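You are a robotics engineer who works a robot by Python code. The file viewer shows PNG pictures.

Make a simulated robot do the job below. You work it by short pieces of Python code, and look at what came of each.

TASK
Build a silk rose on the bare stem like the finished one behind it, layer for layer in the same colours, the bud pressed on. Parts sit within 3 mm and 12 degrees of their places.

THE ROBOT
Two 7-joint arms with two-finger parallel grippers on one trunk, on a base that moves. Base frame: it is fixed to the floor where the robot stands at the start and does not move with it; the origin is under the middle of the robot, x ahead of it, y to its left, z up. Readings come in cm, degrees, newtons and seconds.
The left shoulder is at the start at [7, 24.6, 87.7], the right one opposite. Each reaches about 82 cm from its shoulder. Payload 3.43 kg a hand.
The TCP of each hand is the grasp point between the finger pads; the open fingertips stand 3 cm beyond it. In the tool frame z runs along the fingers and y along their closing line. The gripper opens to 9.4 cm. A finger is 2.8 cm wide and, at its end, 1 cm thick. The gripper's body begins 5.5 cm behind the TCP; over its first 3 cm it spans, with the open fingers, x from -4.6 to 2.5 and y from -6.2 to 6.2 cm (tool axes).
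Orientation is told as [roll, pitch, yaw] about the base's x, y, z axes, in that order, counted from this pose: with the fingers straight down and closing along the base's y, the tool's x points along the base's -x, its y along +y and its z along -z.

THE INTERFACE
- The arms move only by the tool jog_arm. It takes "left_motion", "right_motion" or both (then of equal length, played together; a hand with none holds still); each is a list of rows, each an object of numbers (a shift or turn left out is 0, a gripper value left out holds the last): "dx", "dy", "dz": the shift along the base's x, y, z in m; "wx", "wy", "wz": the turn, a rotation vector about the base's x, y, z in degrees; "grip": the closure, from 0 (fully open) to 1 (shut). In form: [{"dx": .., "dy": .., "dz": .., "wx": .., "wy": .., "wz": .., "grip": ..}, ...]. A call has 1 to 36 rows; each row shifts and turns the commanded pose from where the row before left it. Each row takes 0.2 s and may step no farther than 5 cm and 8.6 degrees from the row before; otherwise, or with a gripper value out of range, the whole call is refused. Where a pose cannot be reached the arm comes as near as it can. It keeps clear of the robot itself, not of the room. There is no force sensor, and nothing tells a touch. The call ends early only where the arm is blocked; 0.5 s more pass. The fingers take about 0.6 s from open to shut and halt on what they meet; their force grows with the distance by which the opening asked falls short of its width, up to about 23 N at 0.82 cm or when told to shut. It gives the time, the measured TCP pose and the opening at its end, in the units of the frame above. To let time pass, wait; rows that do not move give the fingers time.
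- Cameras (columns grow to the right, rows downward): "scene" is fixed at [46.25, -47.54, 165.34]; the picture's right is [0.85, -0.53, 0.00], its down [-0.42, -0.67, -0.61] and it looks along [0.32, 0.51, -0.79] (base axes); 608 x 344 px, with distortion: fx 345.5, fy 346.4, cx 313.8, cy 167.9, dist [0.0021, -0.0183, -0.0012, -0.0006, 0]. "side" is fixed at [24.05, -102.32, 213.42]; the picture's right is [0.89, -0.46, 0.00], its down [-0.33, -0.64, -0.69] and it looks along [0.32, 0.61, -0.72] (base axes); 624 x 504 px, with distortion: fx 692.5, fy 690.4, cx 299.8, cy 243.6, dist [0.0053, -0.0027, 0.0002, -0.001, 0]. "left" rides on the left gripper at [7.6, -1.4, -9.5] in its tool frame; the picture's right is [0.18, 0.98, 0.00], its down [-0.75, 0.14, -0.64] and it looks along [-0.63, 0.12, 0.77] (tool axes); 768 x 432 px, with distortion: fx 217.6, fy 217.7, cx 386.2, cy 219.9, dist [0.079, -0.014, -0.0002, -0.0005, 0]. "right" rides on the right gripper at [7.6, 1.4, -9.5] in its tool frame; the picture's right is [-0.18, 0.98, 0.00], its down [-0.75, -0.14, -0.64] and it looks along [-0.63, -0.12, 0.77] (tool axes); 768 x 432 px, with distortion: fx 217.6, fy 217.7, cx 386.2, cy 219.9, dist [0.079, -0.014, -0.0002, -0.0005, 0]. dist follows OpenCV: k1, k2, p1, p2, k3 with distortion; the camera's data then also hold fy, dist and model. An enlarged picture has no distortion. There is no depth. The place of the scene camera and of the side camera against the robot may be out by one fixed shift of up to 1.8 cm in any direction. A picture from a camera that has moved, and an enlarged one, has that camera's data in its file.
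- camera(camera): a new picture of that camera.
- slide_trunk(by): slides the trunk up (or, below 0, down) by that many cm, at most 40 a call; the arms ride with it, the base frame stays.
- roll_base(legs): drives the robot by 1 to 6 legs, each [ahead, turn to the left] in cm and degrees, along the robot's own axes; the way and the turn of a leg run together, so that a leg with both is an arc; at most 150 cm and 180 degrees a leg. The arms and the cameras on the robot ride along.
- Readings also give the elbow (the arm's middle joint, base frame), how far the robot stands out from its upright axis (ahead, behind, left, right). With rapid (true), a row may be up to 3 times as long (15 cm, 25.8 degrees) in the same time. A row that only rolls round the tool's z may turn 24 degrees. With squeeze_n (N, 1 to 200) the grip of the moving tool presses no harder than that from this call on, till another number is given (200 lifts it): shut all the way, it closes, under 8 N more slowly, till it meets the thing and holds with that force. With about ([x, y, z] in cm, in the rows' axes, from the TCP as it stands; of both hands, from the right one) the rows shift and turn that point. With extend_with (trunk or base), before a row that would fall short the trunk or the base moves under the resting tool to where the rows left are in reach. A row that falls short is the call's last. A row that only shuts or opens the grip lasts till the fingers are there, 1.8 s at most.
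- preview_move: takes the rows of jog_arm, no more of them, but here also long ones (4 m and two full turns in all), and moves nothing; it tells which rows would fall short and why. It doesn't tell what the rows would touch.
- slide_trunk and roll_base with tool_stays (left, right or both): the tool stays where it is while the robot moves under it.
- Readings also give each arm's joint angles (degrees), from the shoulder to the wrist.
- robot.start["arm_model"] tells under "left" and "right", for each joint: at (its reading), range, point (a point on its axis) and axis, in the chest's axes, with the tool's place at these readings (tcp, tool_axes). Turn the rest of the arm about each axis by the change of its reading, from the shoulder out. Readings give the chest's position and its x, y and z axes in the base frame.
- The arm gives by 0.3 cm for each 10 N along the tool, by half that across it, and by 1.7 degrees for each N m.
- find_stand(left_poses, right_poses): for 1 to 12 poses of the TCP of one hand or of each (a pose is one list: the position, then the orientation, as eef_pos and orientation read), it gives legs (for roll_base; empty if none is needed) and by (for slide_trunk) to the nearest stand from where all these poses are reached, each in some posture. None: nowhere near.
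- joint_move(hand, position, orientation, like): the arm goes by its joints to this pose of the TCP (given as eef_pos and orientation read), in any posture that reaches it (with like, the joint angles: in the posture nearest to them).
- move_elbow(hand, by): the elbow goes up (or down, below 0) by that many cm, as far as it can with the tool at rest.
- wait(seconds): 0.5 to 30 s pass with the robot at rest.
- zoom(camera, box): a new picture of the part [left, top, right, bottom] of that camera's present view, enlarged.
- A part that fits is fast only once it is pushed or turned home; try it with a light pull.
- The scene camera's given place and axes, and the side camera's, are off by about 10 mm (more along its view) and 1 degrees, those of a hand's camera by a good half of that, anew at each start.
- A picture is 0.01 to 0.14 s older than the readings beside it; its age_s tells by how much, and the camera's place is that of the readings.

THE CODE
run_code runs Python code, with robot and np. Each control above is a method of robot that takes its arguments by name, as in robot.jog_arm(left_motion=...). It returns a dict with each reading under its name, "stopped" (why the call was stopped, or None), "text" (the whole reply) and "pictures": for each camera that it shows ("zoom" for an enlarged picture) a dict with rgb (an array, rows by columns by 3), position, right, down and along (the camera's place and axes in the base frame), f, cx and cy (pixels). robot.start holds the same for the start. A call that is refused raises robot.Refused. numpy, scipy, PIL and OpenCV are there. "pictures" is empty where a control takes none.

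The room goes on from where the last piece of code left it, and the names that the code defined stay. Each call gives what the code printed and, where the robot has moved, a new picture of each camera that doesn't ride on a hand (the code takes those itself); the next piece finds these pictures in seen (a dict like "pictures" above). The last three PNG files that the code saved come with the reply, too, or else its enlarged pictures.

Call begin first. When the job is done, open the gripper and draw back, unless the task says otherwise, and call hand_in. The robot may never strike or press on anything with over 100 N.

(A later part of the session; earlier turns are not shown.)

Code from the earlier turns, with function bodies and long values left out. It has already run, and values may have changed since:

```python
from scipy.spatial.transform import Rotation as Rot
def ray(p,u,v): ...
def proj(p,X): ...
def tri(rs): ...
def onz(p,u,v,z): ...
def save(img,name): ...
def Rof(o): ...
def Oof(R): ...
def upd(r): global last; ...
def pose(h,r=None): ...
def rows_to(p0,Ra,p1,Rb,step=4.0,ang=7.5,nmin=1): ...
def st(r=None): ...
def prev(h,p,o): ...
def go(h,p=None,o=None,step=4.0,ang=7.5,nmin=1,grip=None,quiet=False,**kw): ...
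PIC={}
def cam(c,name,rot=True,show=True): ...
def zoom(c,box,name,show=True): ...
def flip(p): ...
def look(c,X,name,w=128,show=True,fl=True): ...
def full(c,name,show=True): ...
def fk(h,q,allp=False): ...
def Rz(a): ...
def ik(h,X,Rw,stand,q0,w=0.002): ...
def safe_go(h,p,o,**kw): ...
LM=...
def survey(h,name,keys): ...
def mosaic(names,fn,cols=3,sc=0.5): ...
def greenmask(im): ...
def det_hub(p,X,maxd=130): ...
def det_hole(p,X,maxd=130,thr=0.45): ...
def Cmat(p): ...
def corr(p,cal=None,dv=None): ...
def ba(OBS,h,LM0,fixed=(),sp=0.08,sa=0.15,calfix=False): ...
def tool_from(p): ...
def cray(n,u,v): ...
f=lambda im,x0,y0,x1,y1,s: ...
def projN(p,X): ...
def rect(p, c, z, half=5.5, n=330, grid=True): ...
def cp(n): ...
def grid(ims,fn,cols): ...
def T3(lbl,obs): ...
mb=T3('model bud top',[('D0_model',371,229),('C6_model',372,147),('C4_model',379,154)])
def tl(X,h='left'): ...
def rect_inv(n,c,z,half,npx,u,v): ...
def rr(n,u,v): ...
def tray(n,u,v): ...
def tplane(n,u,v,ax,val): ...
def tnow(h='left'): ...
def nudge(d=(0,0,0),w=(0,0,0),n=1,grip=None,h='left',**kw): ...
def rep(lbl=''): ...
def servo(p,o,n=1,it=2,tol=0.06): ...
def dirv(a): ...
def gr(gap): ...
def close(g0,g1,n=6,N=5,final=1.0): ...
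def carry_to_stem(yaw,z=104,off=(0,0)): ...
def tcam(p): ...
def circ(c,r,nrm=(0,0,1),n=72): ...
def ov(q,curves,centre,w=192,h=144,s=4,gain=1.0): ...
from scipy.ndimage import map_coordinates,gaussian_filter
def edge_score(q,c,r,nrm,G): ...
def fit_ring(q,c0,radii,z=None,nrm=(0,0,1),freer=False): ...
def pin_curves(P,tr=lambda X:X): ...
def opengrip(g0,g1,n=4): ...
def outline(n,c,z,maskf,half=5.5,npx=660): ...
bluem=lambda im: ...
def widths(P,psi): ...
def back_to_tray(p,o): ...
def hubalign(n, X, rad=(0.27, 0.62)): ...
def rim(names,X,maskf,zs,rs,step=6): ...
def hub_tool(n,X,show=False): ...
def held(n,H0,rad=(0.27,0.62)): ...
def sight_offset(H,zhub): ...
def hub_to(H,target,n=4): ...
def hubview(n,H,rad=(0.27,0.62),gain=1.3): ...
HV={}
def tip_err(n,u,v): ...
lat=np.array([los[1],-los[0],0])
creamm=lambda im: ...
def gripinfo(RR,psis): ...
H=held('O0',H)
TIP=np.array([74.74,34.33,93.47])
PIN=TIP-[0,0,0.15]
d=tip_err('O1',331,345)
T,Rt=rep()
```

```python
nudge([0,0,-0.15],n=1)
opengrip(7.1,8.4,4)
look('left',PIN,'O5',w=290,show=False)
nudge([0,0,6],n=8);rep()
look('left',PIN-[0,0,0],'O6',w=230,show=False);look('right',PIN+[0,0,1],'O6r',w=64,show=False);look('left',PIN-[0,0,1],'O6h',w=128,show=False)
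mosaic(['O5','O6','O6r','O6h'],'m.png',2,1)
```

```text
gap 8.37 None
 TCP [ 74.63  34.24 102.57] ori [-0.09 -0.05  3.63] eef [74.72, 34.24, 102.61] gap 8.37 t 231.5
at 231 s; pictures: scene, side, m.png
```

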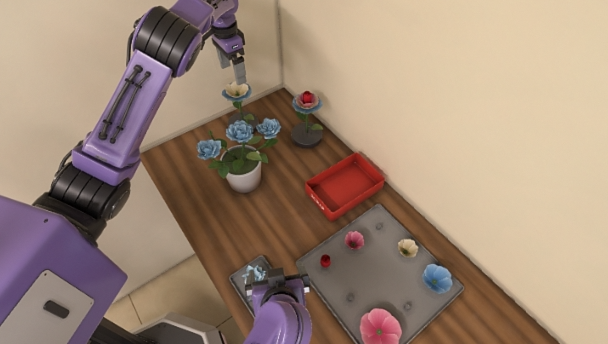

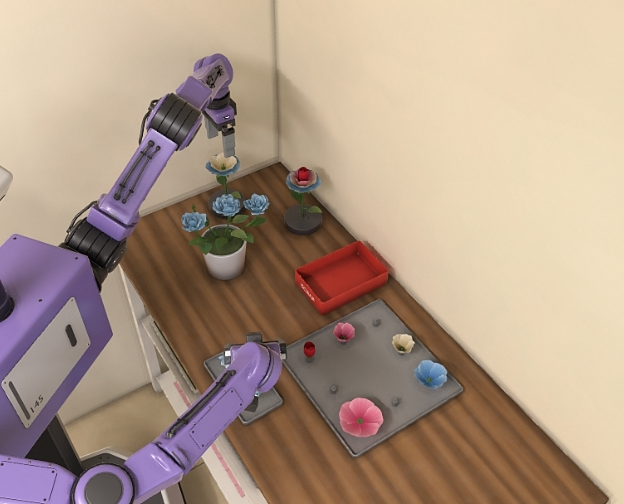

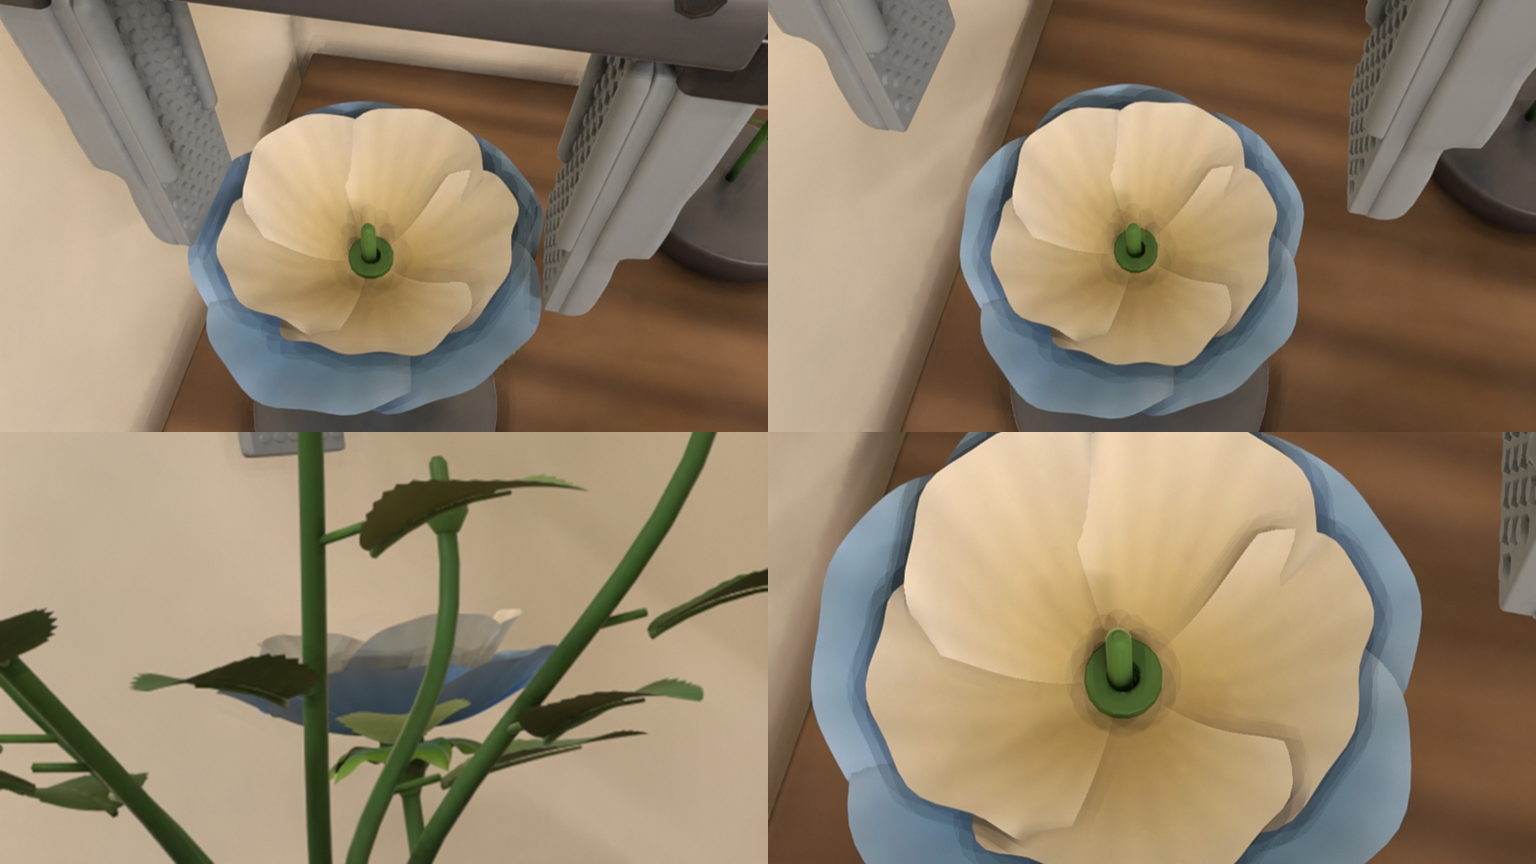

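```python
pinkm=lambda im:(im[...,0]>im[...,1]*1.22)&(im[...,2]>im[...,1]*0.95)&(im[...,0]>70)
RP=rim(['A0_spink','A2_spink','A3_spink','A6_spink','A8_spink','A9_spink','A11_spink','A12_spink'],LM['spink'],pinkm,np.arange(81.5,83.4,0.03),np.arange(1.8,3.1,0.02))
print(RP.round(2).tolist())
gripinfo(RP,range(-60,65,5))
```

```text
[[0.0, 2.56, 82.49, 0.01], [6.0, 2.48, 82.55, 0.02], [12.0, 2.48, 82.7, 0.02], [18.0, 2.54, 82.67, 0.02], [24.0, 2.48, 82.76, 0.01], [30.0, 2.48, 82.7, 0.02], [36.0, 2.58, 82.67, 0.02], [42.0, 2.66, 82.67, 0.02], [48.0, 2.62, 82.61, 0.02], [54.0, 2.5, 82.49, 0.02], [60.0, 2.46, 82.22, 0.02], [66.0, 2.64, 82.34, 0.03], [72.0, 2.62, 82.58, 0.03], [78.0, 2.62, 82.61, 0.03], [84.0, 2.64, 82.7, 0.03], [90.0, 2.66, 82.73, 0.03], [96.0, 2.56, 82.76, 0.04], [102.0, 2.4, 82.79, 0.04], [108.0, 2.36, 82.82, 0.03], [114.0, 2.46, 82.7, 0.03], [120.0, 2.48, 82.64, 0.04], [126.0, 2.42, 82.4, 0.03], [132.0, 2.42, 82.34, 0.04], [138.0, 2.48, 82.43, 0.06], [144.0, 2.56, 82.55, 0.06], [150.0, 2.54, 82.67, 0.07], [156.0, 2.56, 82.7, 0.06], [162.0, 2.68, 82.76, 0.06], [168.0, 2.7, 82.61, 0.05], [174.0, 2.6, 82.67, 0.05], [180.0, 2.46, 82.64, 0.05], [186.0, 2.44, 82.64, 0.05], [192.0, 2.36, 81.5, 0.05], [198.0, 2.56, 81.8, 0.05], [204.0, 2.6, 82.16, 0.03], [210.0, 2.5, 82.4, 0.03], [216.0, 2.36, 81.86, 0.03], [222.0, 2.46, 82.52, 0.06], [228.0, 2.5, 82.61, 0.02], [234.0, 2.46, 82.55, 0.02], [240.0, 2.46, 82.58, 0.03], [246.0, 2.58, 82.7, 0.02], [252.0, 2.68, 82.73, 0.01], [258.0, 2.62, 82.61, 0.02], [264.0, 2.5, 82.28, 0.03], [270.0, 2.44, 82.01, 0.02], [276.0, 2.46, 82.13, 0.02], [282.0, 2.5, 82.4, 0.02], [288.0, 2.6, 82.55, 0.02], [294.0, 2.7, 82.61, 0.02], [300.0, 2.68, 82.7, 0.02], [306.0, 2.54, 82.73, 0.02], [312.0, 2.46, 82.7, 0.02], [318.0, 2.46, 82.7, 0.02],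 [324.0, 2.48, 82.67, 0.02], [330.0, 2.46, 82.52, 0.02], [336.0, 2.4, 82.46, 0.03], [342.0, 2.5, 82.31, 0.03], [348.0, 2.64, 82.07, 0.02], [354.0, 2.68, 82.28, 0.01]]
-60 y [ 2.6  -2.59] x [-0.55 -0.27] z [82.67 82.16] w 5.19
-55 y [ 2.64 -2.55] x [-0.32 -0.5 ] z [82.67 82.16] w 5.19
-50 y [ 2.66 -2.5 ] x [-0.09 -0.72] z [82.67 82.16] w 5.16
-45 y [ 2.66 -2.5 ] x [0.14 0.13] z [82.67 82.61] w 5.15
-40 y [ 2.63 -2.5 ] x [ 0.37 -0.09] z [82.67 82.61] w 5.13
-35 y [ 2.6  -2.56] x [0.37 0.78] z [82.62 82.73] w 5.16
-30 y [ 2.63 -2.62] x [-0.28  0.56] z [82.34 82.73] w 5.25
-25 y [ 2.64 -2.66] x [-0.05  0.33] z [82.34 82.73] w 5.3
-20 y [ 2.63 -2.68] x [0.18 0.09] z [82.34 82.73] w 5.31
-15 y [ 2.62 -2.68] x [ 0.   -0.14] z [82.6  82.73] w 5.3
-10 y [ 2.63 -2.65] x [-0.18 -0.37] z [82.7  82.73] w 5.29
-5 y [ 2.65 -2.61] x [-0.19 -0.56] z [82.73 82.71] w 5.26
0 y [ 2.66 -2.56] x [ 0.   -0.54] z [82.73 82.61] w 5.22
5 y [ 2.65 -2.55] x [0.23 0.88] z [82.73 82.61] w 5.2
10 y [ 2.62 -2.62] x [0.46 0.65] z [82.73 82.61] w 5.24
15 y [ 2.57 -2.67] x [0.69 0.42] z [82.73 82.61] w 5.24
20 y [ 2.5  -2.69] x [0.91 0.19] z [82.73 82.61] w 5.19
25 y [ 2.47 -2.7 ] x [-0.17 -0.05] z [82.65 82.61] w 5.17
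30 y [ 2.48 -2.69] x [ 0.   -0.19] z [82.64 82.64] w 5.17
35 y [ 2.47 -2.67] x [ 0.22 -0.23] z [82.64 82.7 ] w 5.14
40 y [ 2.48 -2.64] x [-0.62 -0.47] z [82.55 82.7 ] w 5.12
45 y [ 2.53 -2.59] x [-0.4  -0.69] z [82.55 82.7 ] w 5.12
50 y [ 2.55 -2.52] x [-0.18 -0.92] z [82.55 82.7 ] w 5.07
55 y [ 2.56 -2.48] x [-0.78 -0.04] z [82.76 82.67] w 5.04
60 y [ 2.62 -2.51] x [-0.56  0.82] z [82.76 82.07] w 5.13
at 231 s; pictures: none, as the robot has not moved
```

```python
YAW=6;X=LM['spink'].copy();X[2]=80.03
nudge([0,0,5],grip=gr(6.8),squeeze_n=200)
back_to_tray([X[0],X[1],95],[0,0,YAW])
servo([X[0],X[1],87.3],[0,0,YAW],n=5,it=1)
def hub_tool2(n,X):
    look('left',X,n,show=False);q=cp(n)
    best=None;G=[gaussian_filter(q['rgb'][...,k].astype(float),1.5) for k in range(3)]
    for dx in np.arange(-0.3,0.31,0.04):
        for dy in np.arange(-0.3,0.31,0.04):
            s=edge_score(q,X+[dx,dy,0],0.62,(0,0,1),G)
            if best is None or s>best[0]: best=(s,X+[dx,dy,0])
    c,r_=fit_ring(q,best[1],[0.62]);T,Rt=tool_from(PIC[n]);h=Rt.T@(c-T)
    print('hub world',c,'tool',h);return h,ov(q,[(circ(c,0.62),(255,255,255))],c,gain=1.5)
h,a=hub_tool2('P0',X);T,Rt=tnow();nudge(Rt@np.array([h[0],h[1]+0.04,0])+[0,0,86.2-T[2]],n=2)
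h,b=hub_tool2('P1',X);rep()
save(np.hstack([a,b]),'m.png');look('left',X+[0,0,1.5],'P2',w=230)
```

```text
servo TCP [ 79.39 -22.07  87.57] ori [0.03 0.08 5.89] eef [79.31, -22.05, 87.48] gap 6.8 t 240.5
hub world [ 79.43 -22.01  80.03] tool [-0.06  0.06  7.53]
hub world [ 79.34 -22.    80.03] tool [0.15 0.08 5.96]
 TCP [ 79.5  -22.07  85.99] ori [0.02 0.05 5.92] eef [79.49, -22.03, 86.14] gap 6.8 t 241.3
at 241 s; pictures: scene, side, m.png, P2.png
```

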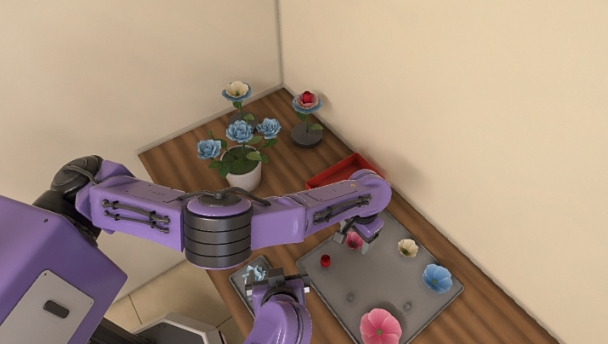

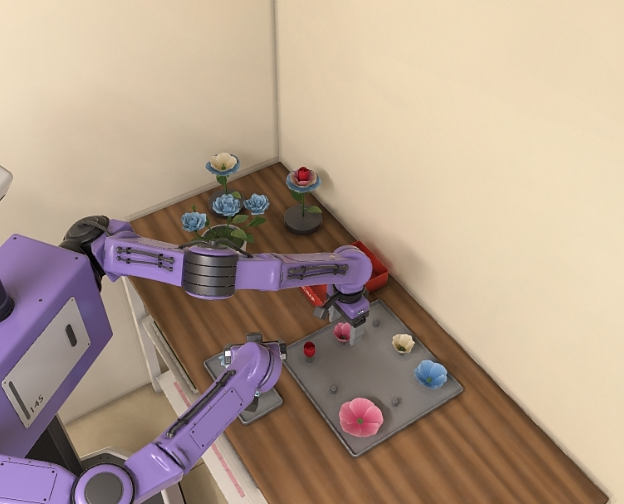

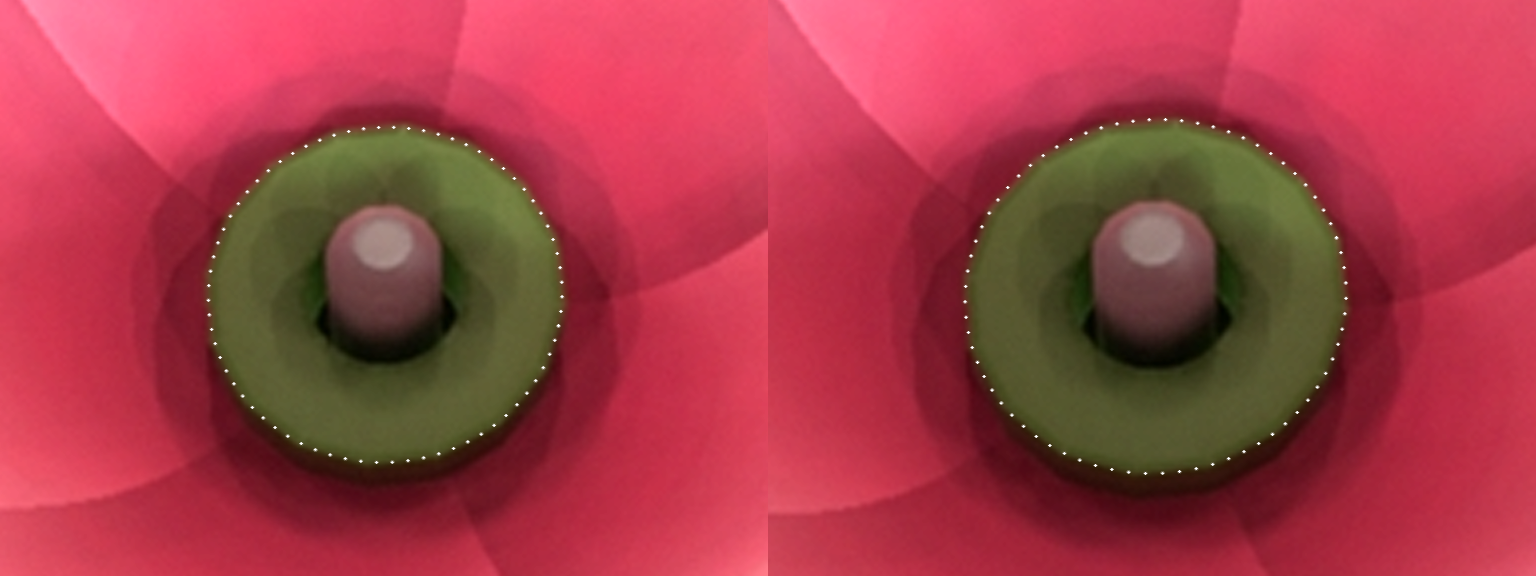

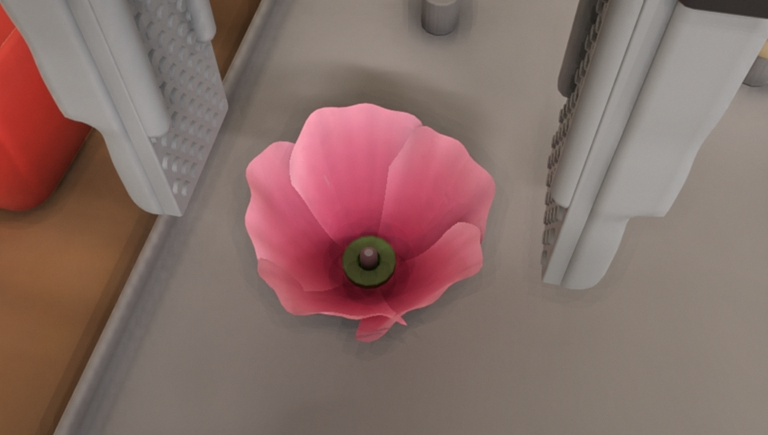

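```python
T,Rt=tnow();nudge(Rt@np.array([0.1,0.11,0])+[0,0,-1.1],n=3);rep()
h,a=hub_tool2('P3',X)
if abs(h[1]+0.04)>0.06: T,Rt=tnow();nudge(Rt@np.array([0,h[1]+0.04,0]));h,a=hub_tool2('P3',X)
close(6.4,4.8,5,5)
h,b=hub_tool2('P4',X);rep()
look('left',X+[0,0,1.5],'P5',w=230,show=False)
nudge([0,0,1.8],n=8);rep()
a=hubview('P6',h);H=HV['P6'][2]
look('left',tl(H)+[0,0,1.5],'P7',w=230,show=False)
mosaic(['P5','P7'],'m.png',2,1);save(a,'m2.png')
```

```text
TCP [ 79.31 -21.85  85.09] ori [0.08 0.12 5.98] eef [79.38, -21.88, 85.04] gap 6.8 t 242.3
hub world [ 79.38 -21.86  80.03] tool [-0.08 -0.02  5.06]
gap 4.59 None
hub world [ 79.35 -21.9   80.03] tool [-0.08 -0.02  5.05]
 TCP [ 79.29 -21.9   85.08] ori [0.09 0.2  5.98] eef [79.35, -21.92, 85.02] gap 4.59 t 244.7
 TCP [ 79.41 -22.2   86.68] ori [0.11 0.15 5.84] eef [79.45, -22.04, 86.73] gap 4.59 t 246.8
hub refit [-0.1  -0.02  5.05]
at 247 s; pictures: scene, side, m.png, m2.png
```

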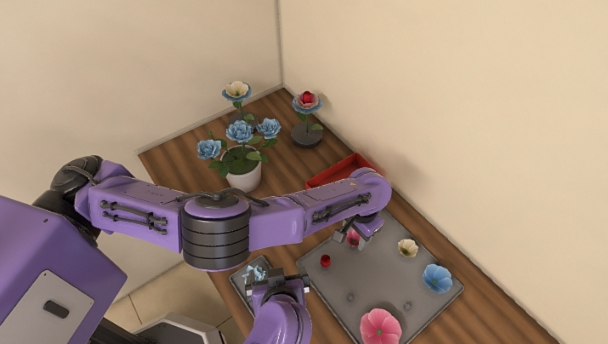

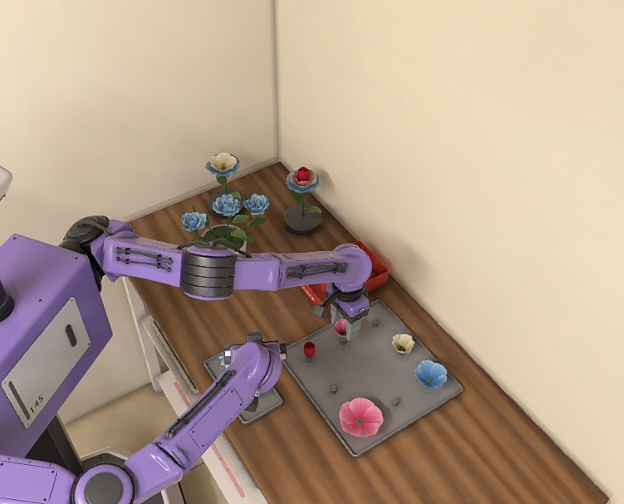

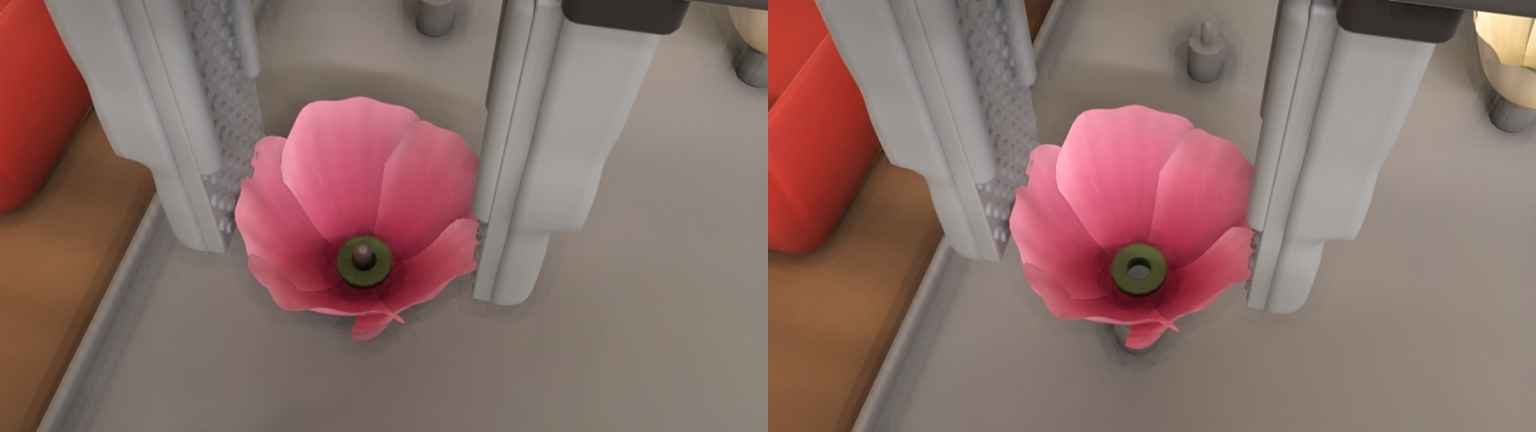

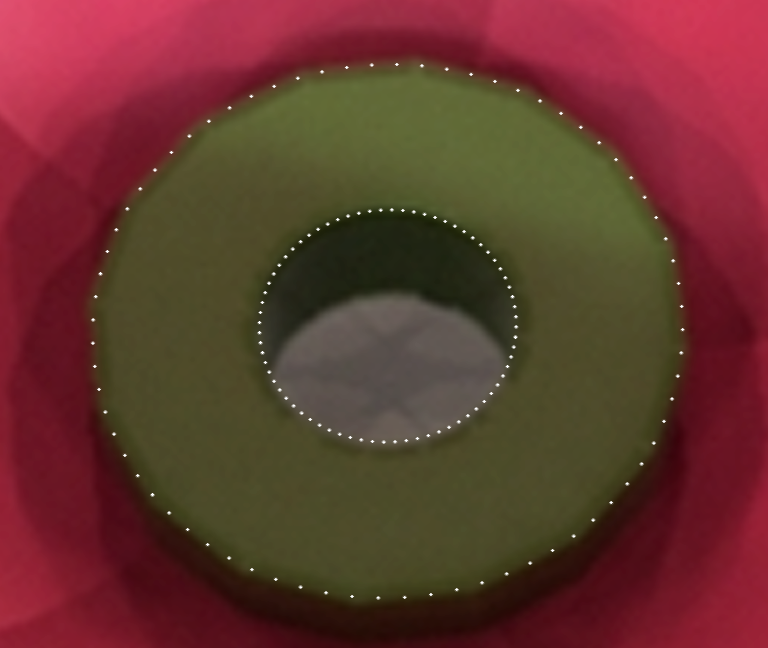

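```python
nudge([0,0,11],n=8)
YAW=8;H[2]=5.0
off=-(Rof([0,0,YAW])@H)[:2]
carry_to_stem(YAW,105,off)
T,Rt=rep();a=hubview('Q0',H);H=HV['Q0'][2];print('hub',T+Rt@H)
look('left',TIP,'Q0z',w=230);look('right',PIN+[0,0,1],'Q0r',w=64)
```

```text
TCP [ 74.49  34.32 105.05] ori [0.5  0.08 8.36] eef [74.37, 34.27, 105.03] gap 4.59 t 258.0
hub refit [-0.07 -0.02  5.  ]
hub [ 74.55  34.35 100.05]
at 258 s; pictures: scene, side, Q0z.png, Q0r.png
```

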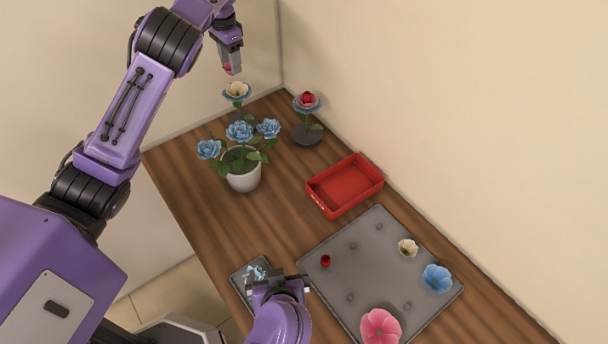

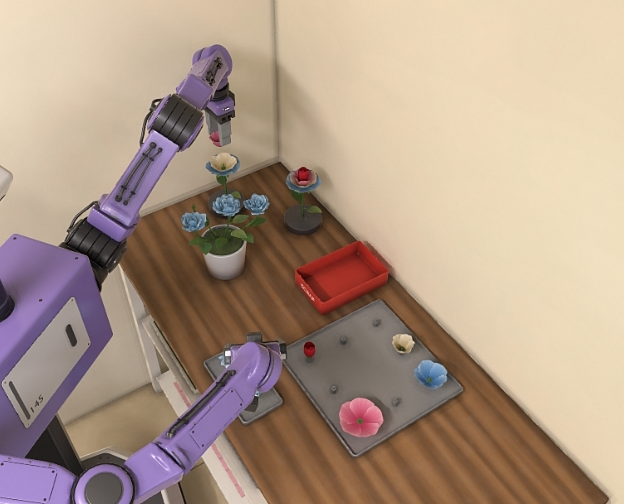

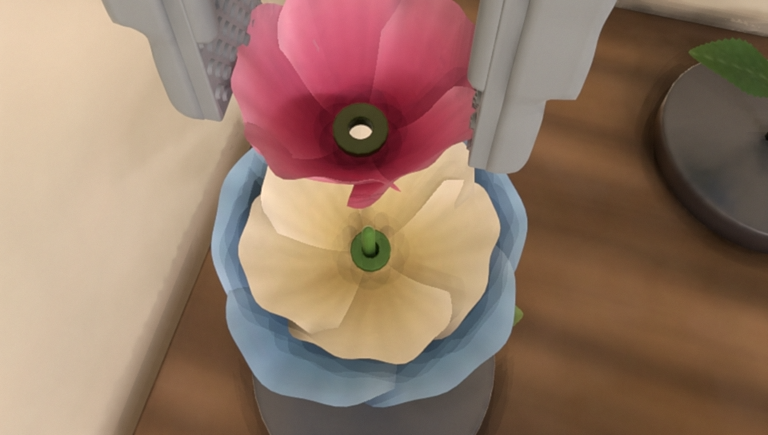

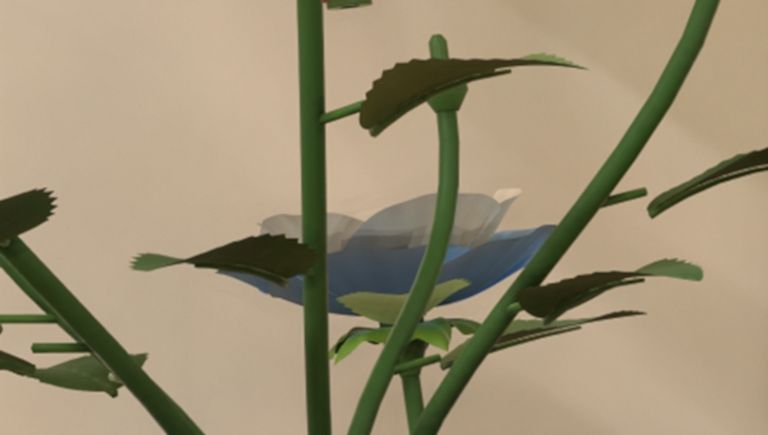

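```python
print('tip now',onz(cp('Q0z'),369.5,232,TIP[2]))
TIP=np.array([74.70,34.33,93.47]);PIN=TIP-[0,0,0.15]
so=sight_offset(H,94.25);print(so)
T,Rt=tnow();nudge([0,0,0],Rot.from_matrix(Rof([0,0,YAW])@Rt.T).as_rotvec(degrees=True))
hub_to(H,[TIP[0]+so[0],TIP[1]+so[1],95.5],6)
hub_to(H,[TIP[0]+so[0],TIP[1]+so[1],94.25],3)
save(hubview('Q1',H,gain=1.6),'m.png');look('right',PIN+[0,0,1],'Q1r',w=64)
```

```text
tip now [74.7  34.26 93.47]
[-0.28 -0.12 -0.  ]
hub [74.38 34.22 95.42] eef-based [74.43 34.38 95.37] ori [-0.24  0.14  7.79]
hub [74.41 34.28 94.26] eef-based [74.47 34.39 94.28] ori [-0.25  0.12  7.71]
hub refit [-0.08 -0.02  5.  ]
at 262 s; pictures: scene, side, m.png, Q1r.png
```

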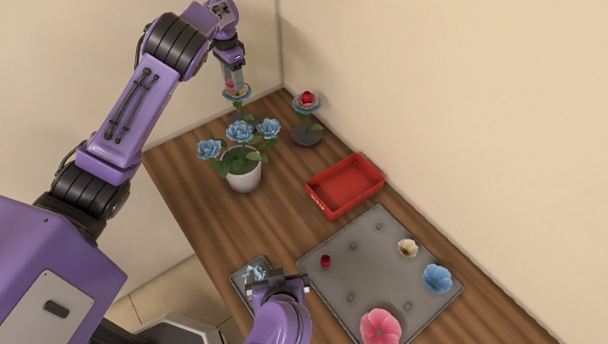

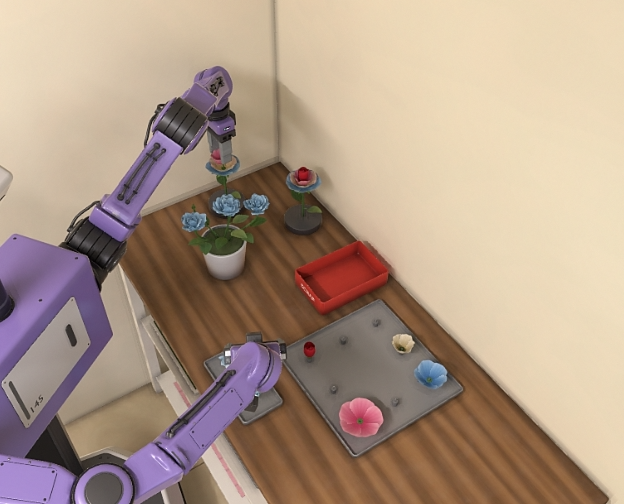

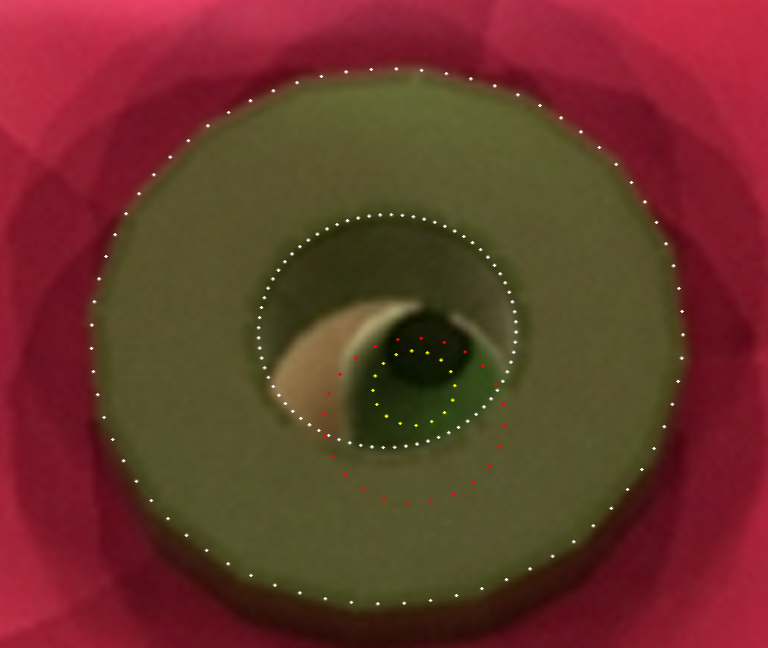

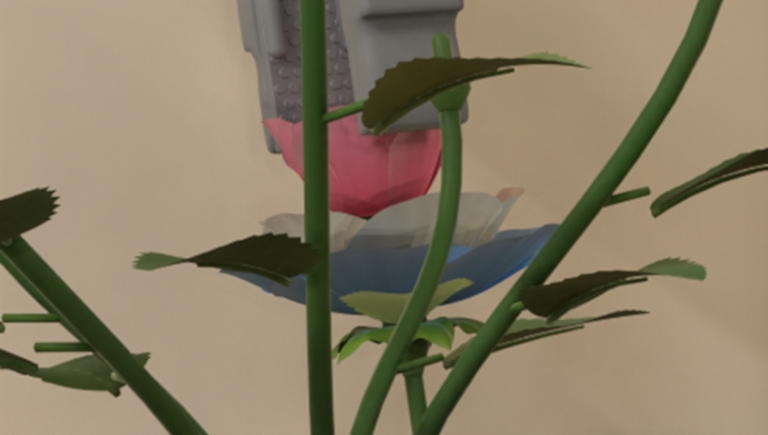

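```python
d=tip_err('Q1',428,348)
nudge([d[0]-0.03,d[1],-0.3],n=3);T,Rt=rep();print(T+Rt@H)
save(hubview('Q2',H,gain=1.6),'m.png')
```

```text
tip seen at [74.8  34.33 93.47] tip-hub [ 0.38  0.05 -0.79]
 TCP [74.8  34.39 98.9 ] ori [-0.2   0.11  7.75] eef [74.66, 34.43, 98.87] gap 4.59 t 262.6
[74.87 34.36 93.9 ]
hub refit [-0.08 -0.02  5.  ]
at 263 s; pictures: scene, side, m.png
```

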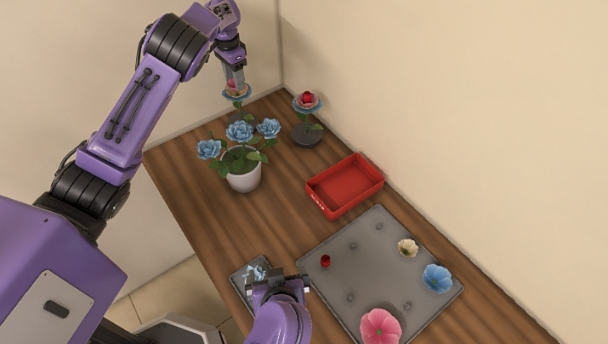

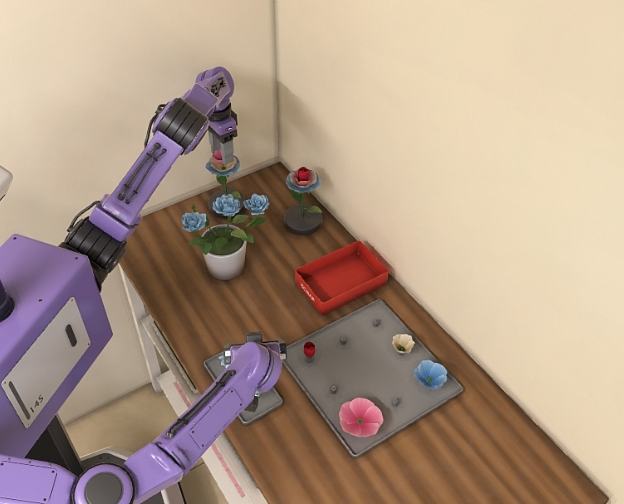

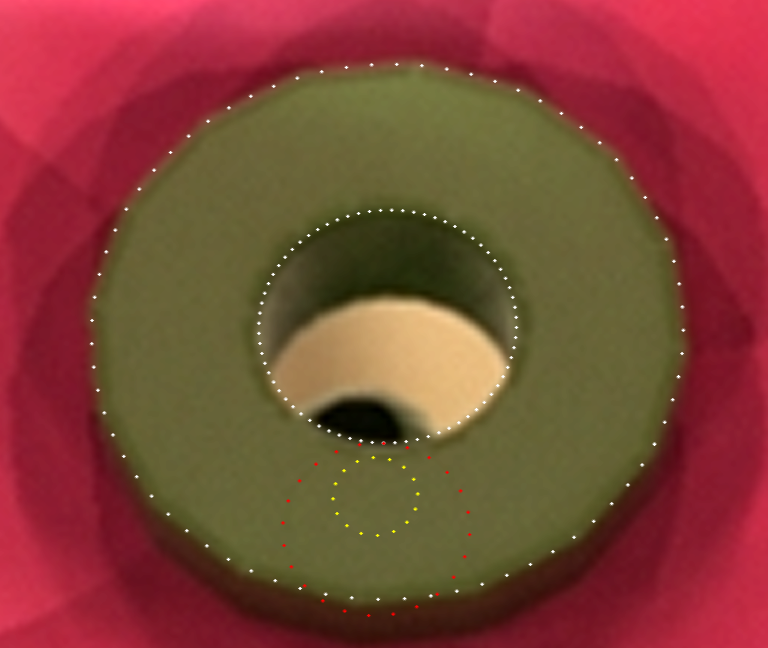

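```python
nudge([-0.02,0.03,-0.65],n=4);T,Rt=rep();print(T+Rt@H)
save(hubview('Q3',H,gain=1.6),'m.png');look('right',PIN+[0,0,1],'Q3r',w=64)
```

```text
TCP [74.79 34.42 98.28] ori [-0.11  0.13  7.75] eef [74.77, 34.39, 98.37] gap 4.59 t 263.8
[74.85 34.39 93.28]
hub refit [-0.08 -0.02  5.  ]
at 264 s; pictures: scene, side, m.png, Q3r.png
```

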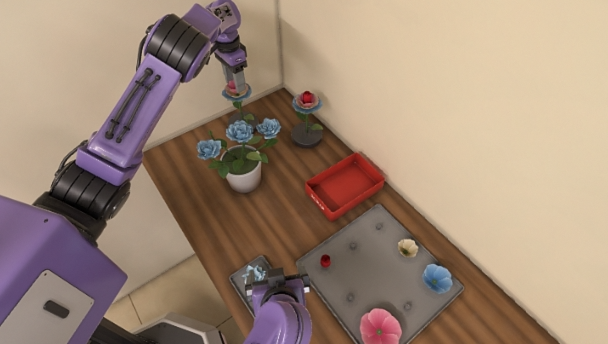

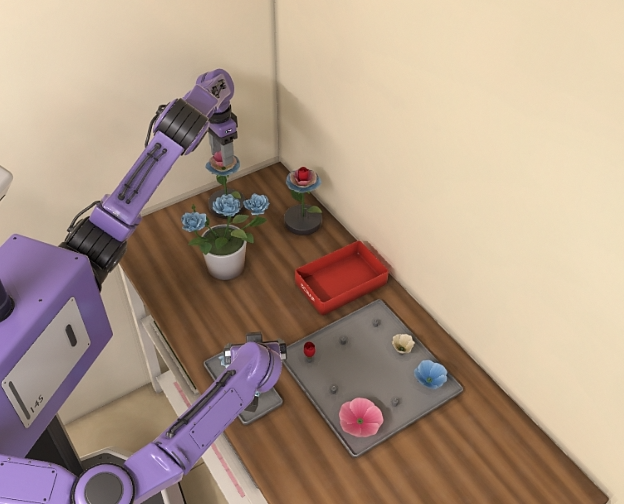

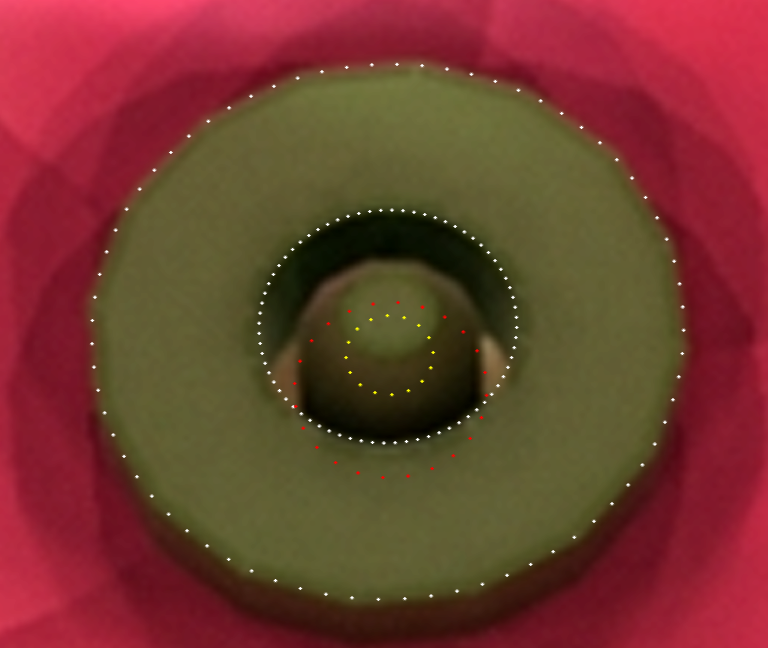

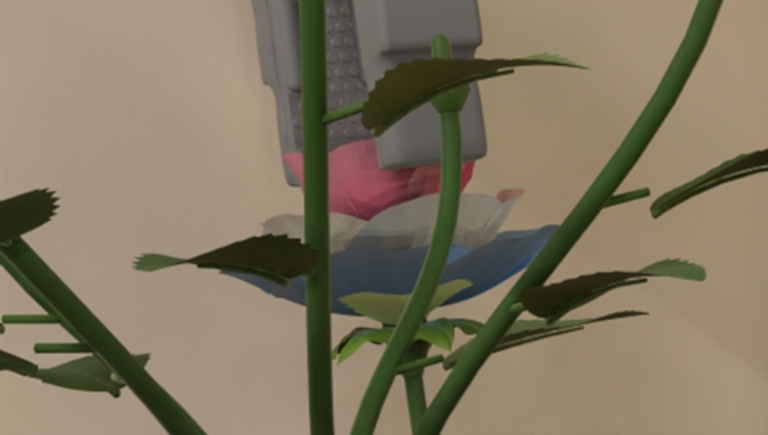

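```python
nudge([-0.03,0,-0.55],n=4);T,Rt=rep();print(T+Rt@H)
a=hubview('Q4',H,gain=1.6);look('right',PIN+[0,0,1],'Q4r',w=64,show=False)
opengrip(5.0,6.2,4)
look('left',PIN,'Q5',w=230,show=False)
nudge([0,0,5],n=8);rep()
look('left',PIN,'Q6',w=230,show=False);look('right',PIN+[0,0,1],'Q6r',w=64,show=False);look('left',PIN-[0,0,1],'Q6h',w=128,show=False)
mosaic(['Q4','Q4r','Q5','Q6','Q6r','Q6h'],'m.png',2,1)
```

```text
TCP [74.62 34.48 97.77] ori [-0.17  0.09  7.82] eef [74.76, 34.45, 97.84] gap 4.59 t 264.9
[74.68 34.45 92.77]
hub refit [-0.07 -0.02  5.  ]
gap 6.21 None
 TCP [ 74.65  34.37 102.58] ori [-0.23  0.11  7.75] eef [74.59, 34.4, 102.59] gap 6.21 t 268.3
at 268 s; pictures: scene, side, m.png
```

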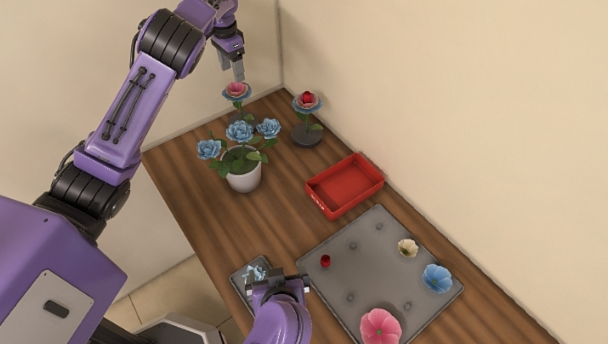

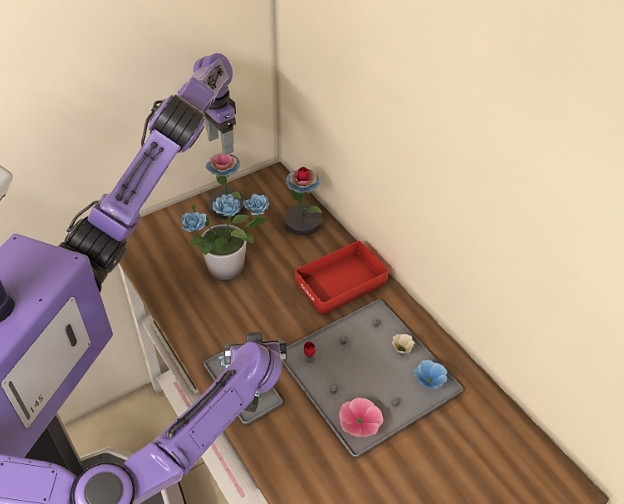

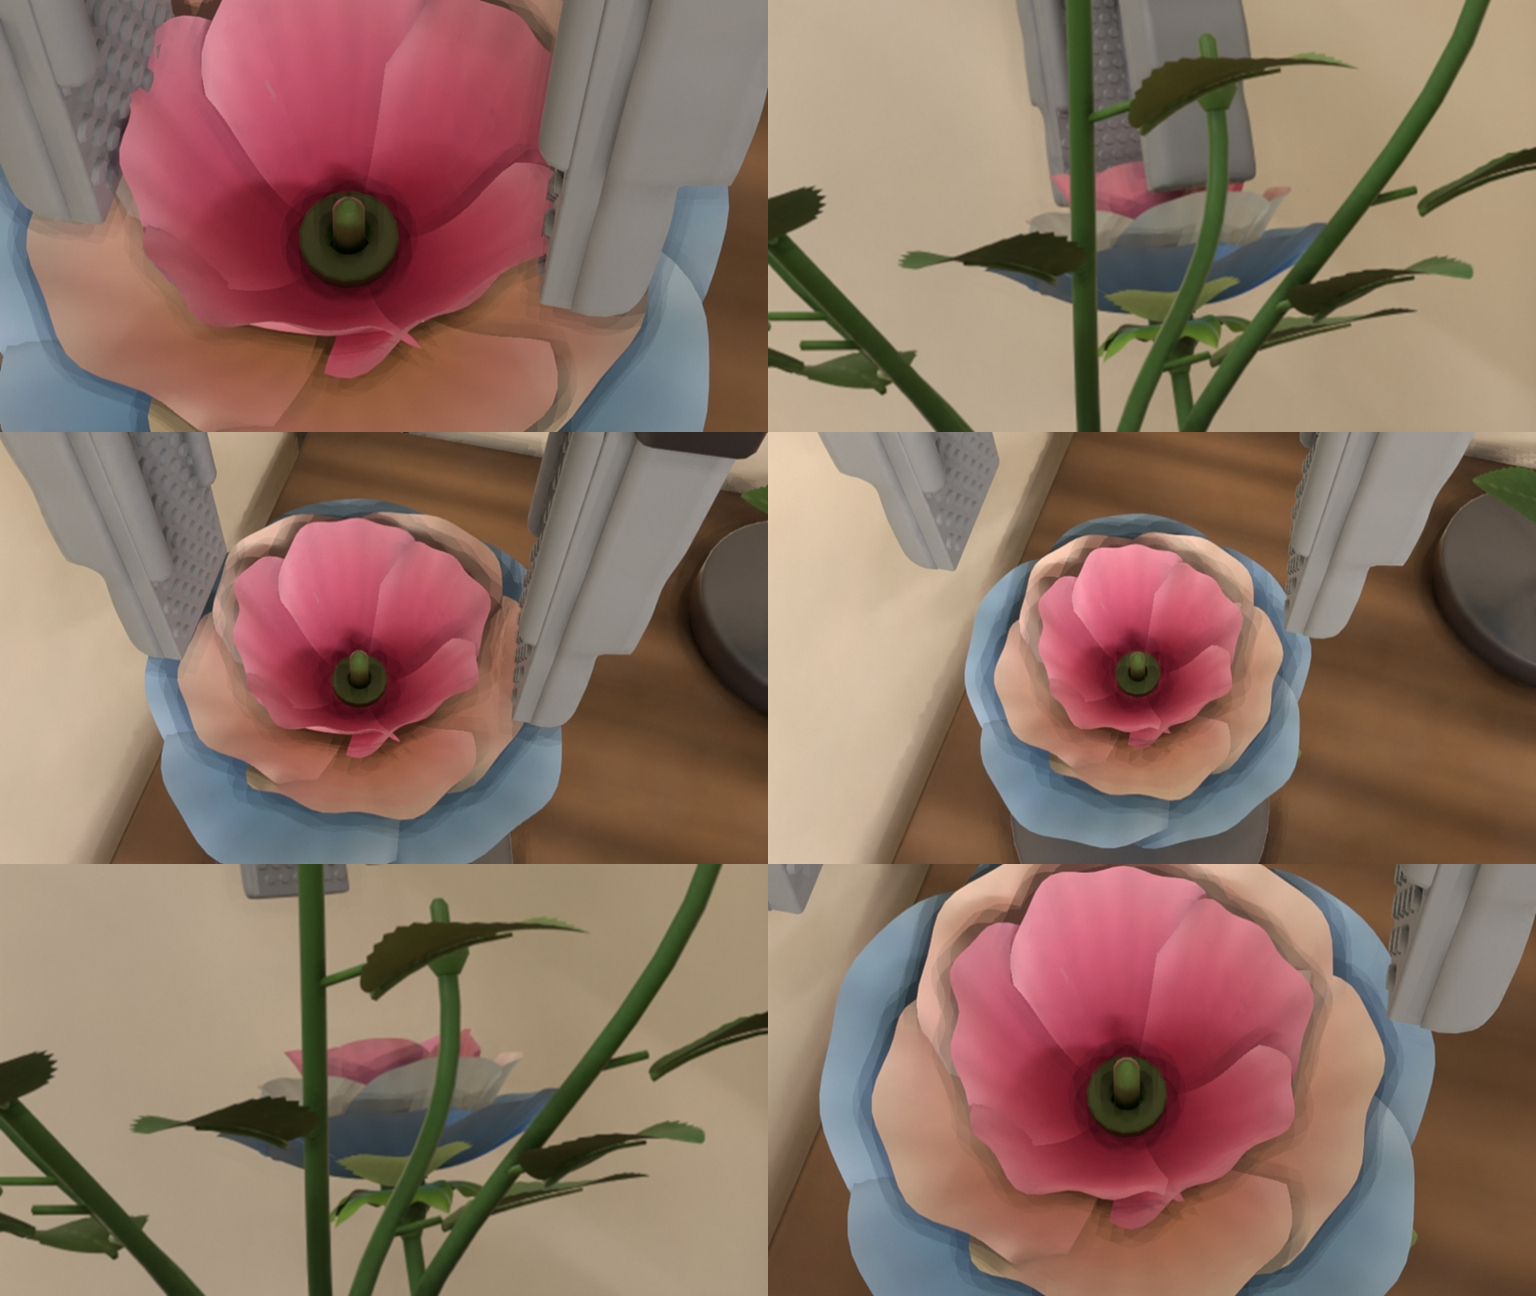

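```python
safe_go('right',[47,-32,91],[0,-45,25])
nudge([0,0,6],grip=gr(5.0),squeeze_n=200)
B=np.array([69.75,-22.62,79.64])
back_to_tray([76,-22,97],[0,12,0])
look('left',B+[0,0,3],'R0',w=128,show=False)
for n,p_,o_ in [('R1',[71,-22,93],[0,-20,70]),('R2',[71,-24,93],[0,-20,-60]),('R3',[69,-22.6,92],[0,-15,5])]:
    safe_go('left',p_,o_);look('left',B+[0,0,2],n,w=128,show=False)
look('right',B+[0,0,2],'R4r',w=100,show=False)
mosaic(['R0','R1','R2','R3','R4r'],'m.png',2,1)
grid([rect(cp('R0'),B,83.6,2,500,False),rect(cp('D0_model'),mb,96.4,2,500,False)],'m2.png',2)
```

```text
right [46.95, -31.89, 90.71] [-0.4, -44.9, 25.2] gap 9.39 J [89.5, 20.5, 76.8, 112.0, -105.5, -41.7, 39.8] elb [8.87, -57.15, 111.63]
left [70.92, -22.05, 93.11] [-0.1, -20.0, 70.2] gap 5.02 J [139.3, -6.1, -17.3, 99.0, 11.2, -57.6, 128.0] elb [45.56, -16.86, 132.86]
left [71.0, -24.06, 92.97] [0.0, -19.9, -60.3] gap 5.02 J [158.4, 42.2, -3.6, 114.7, -49.7, -34.1, 21.3] elb [55.59, 5.39, 131.55]
left [69.04, -22.54, 91.91] [-0.3, -15.1, 5.1] gap 5.02 J [151.2, 9.0, -8.6, 115.9, -24.3, -30.6, 78.8] elb [48.35, -8.5, 136.15]
at 288 s; pictures: scene, side, m.png, m2.png
```

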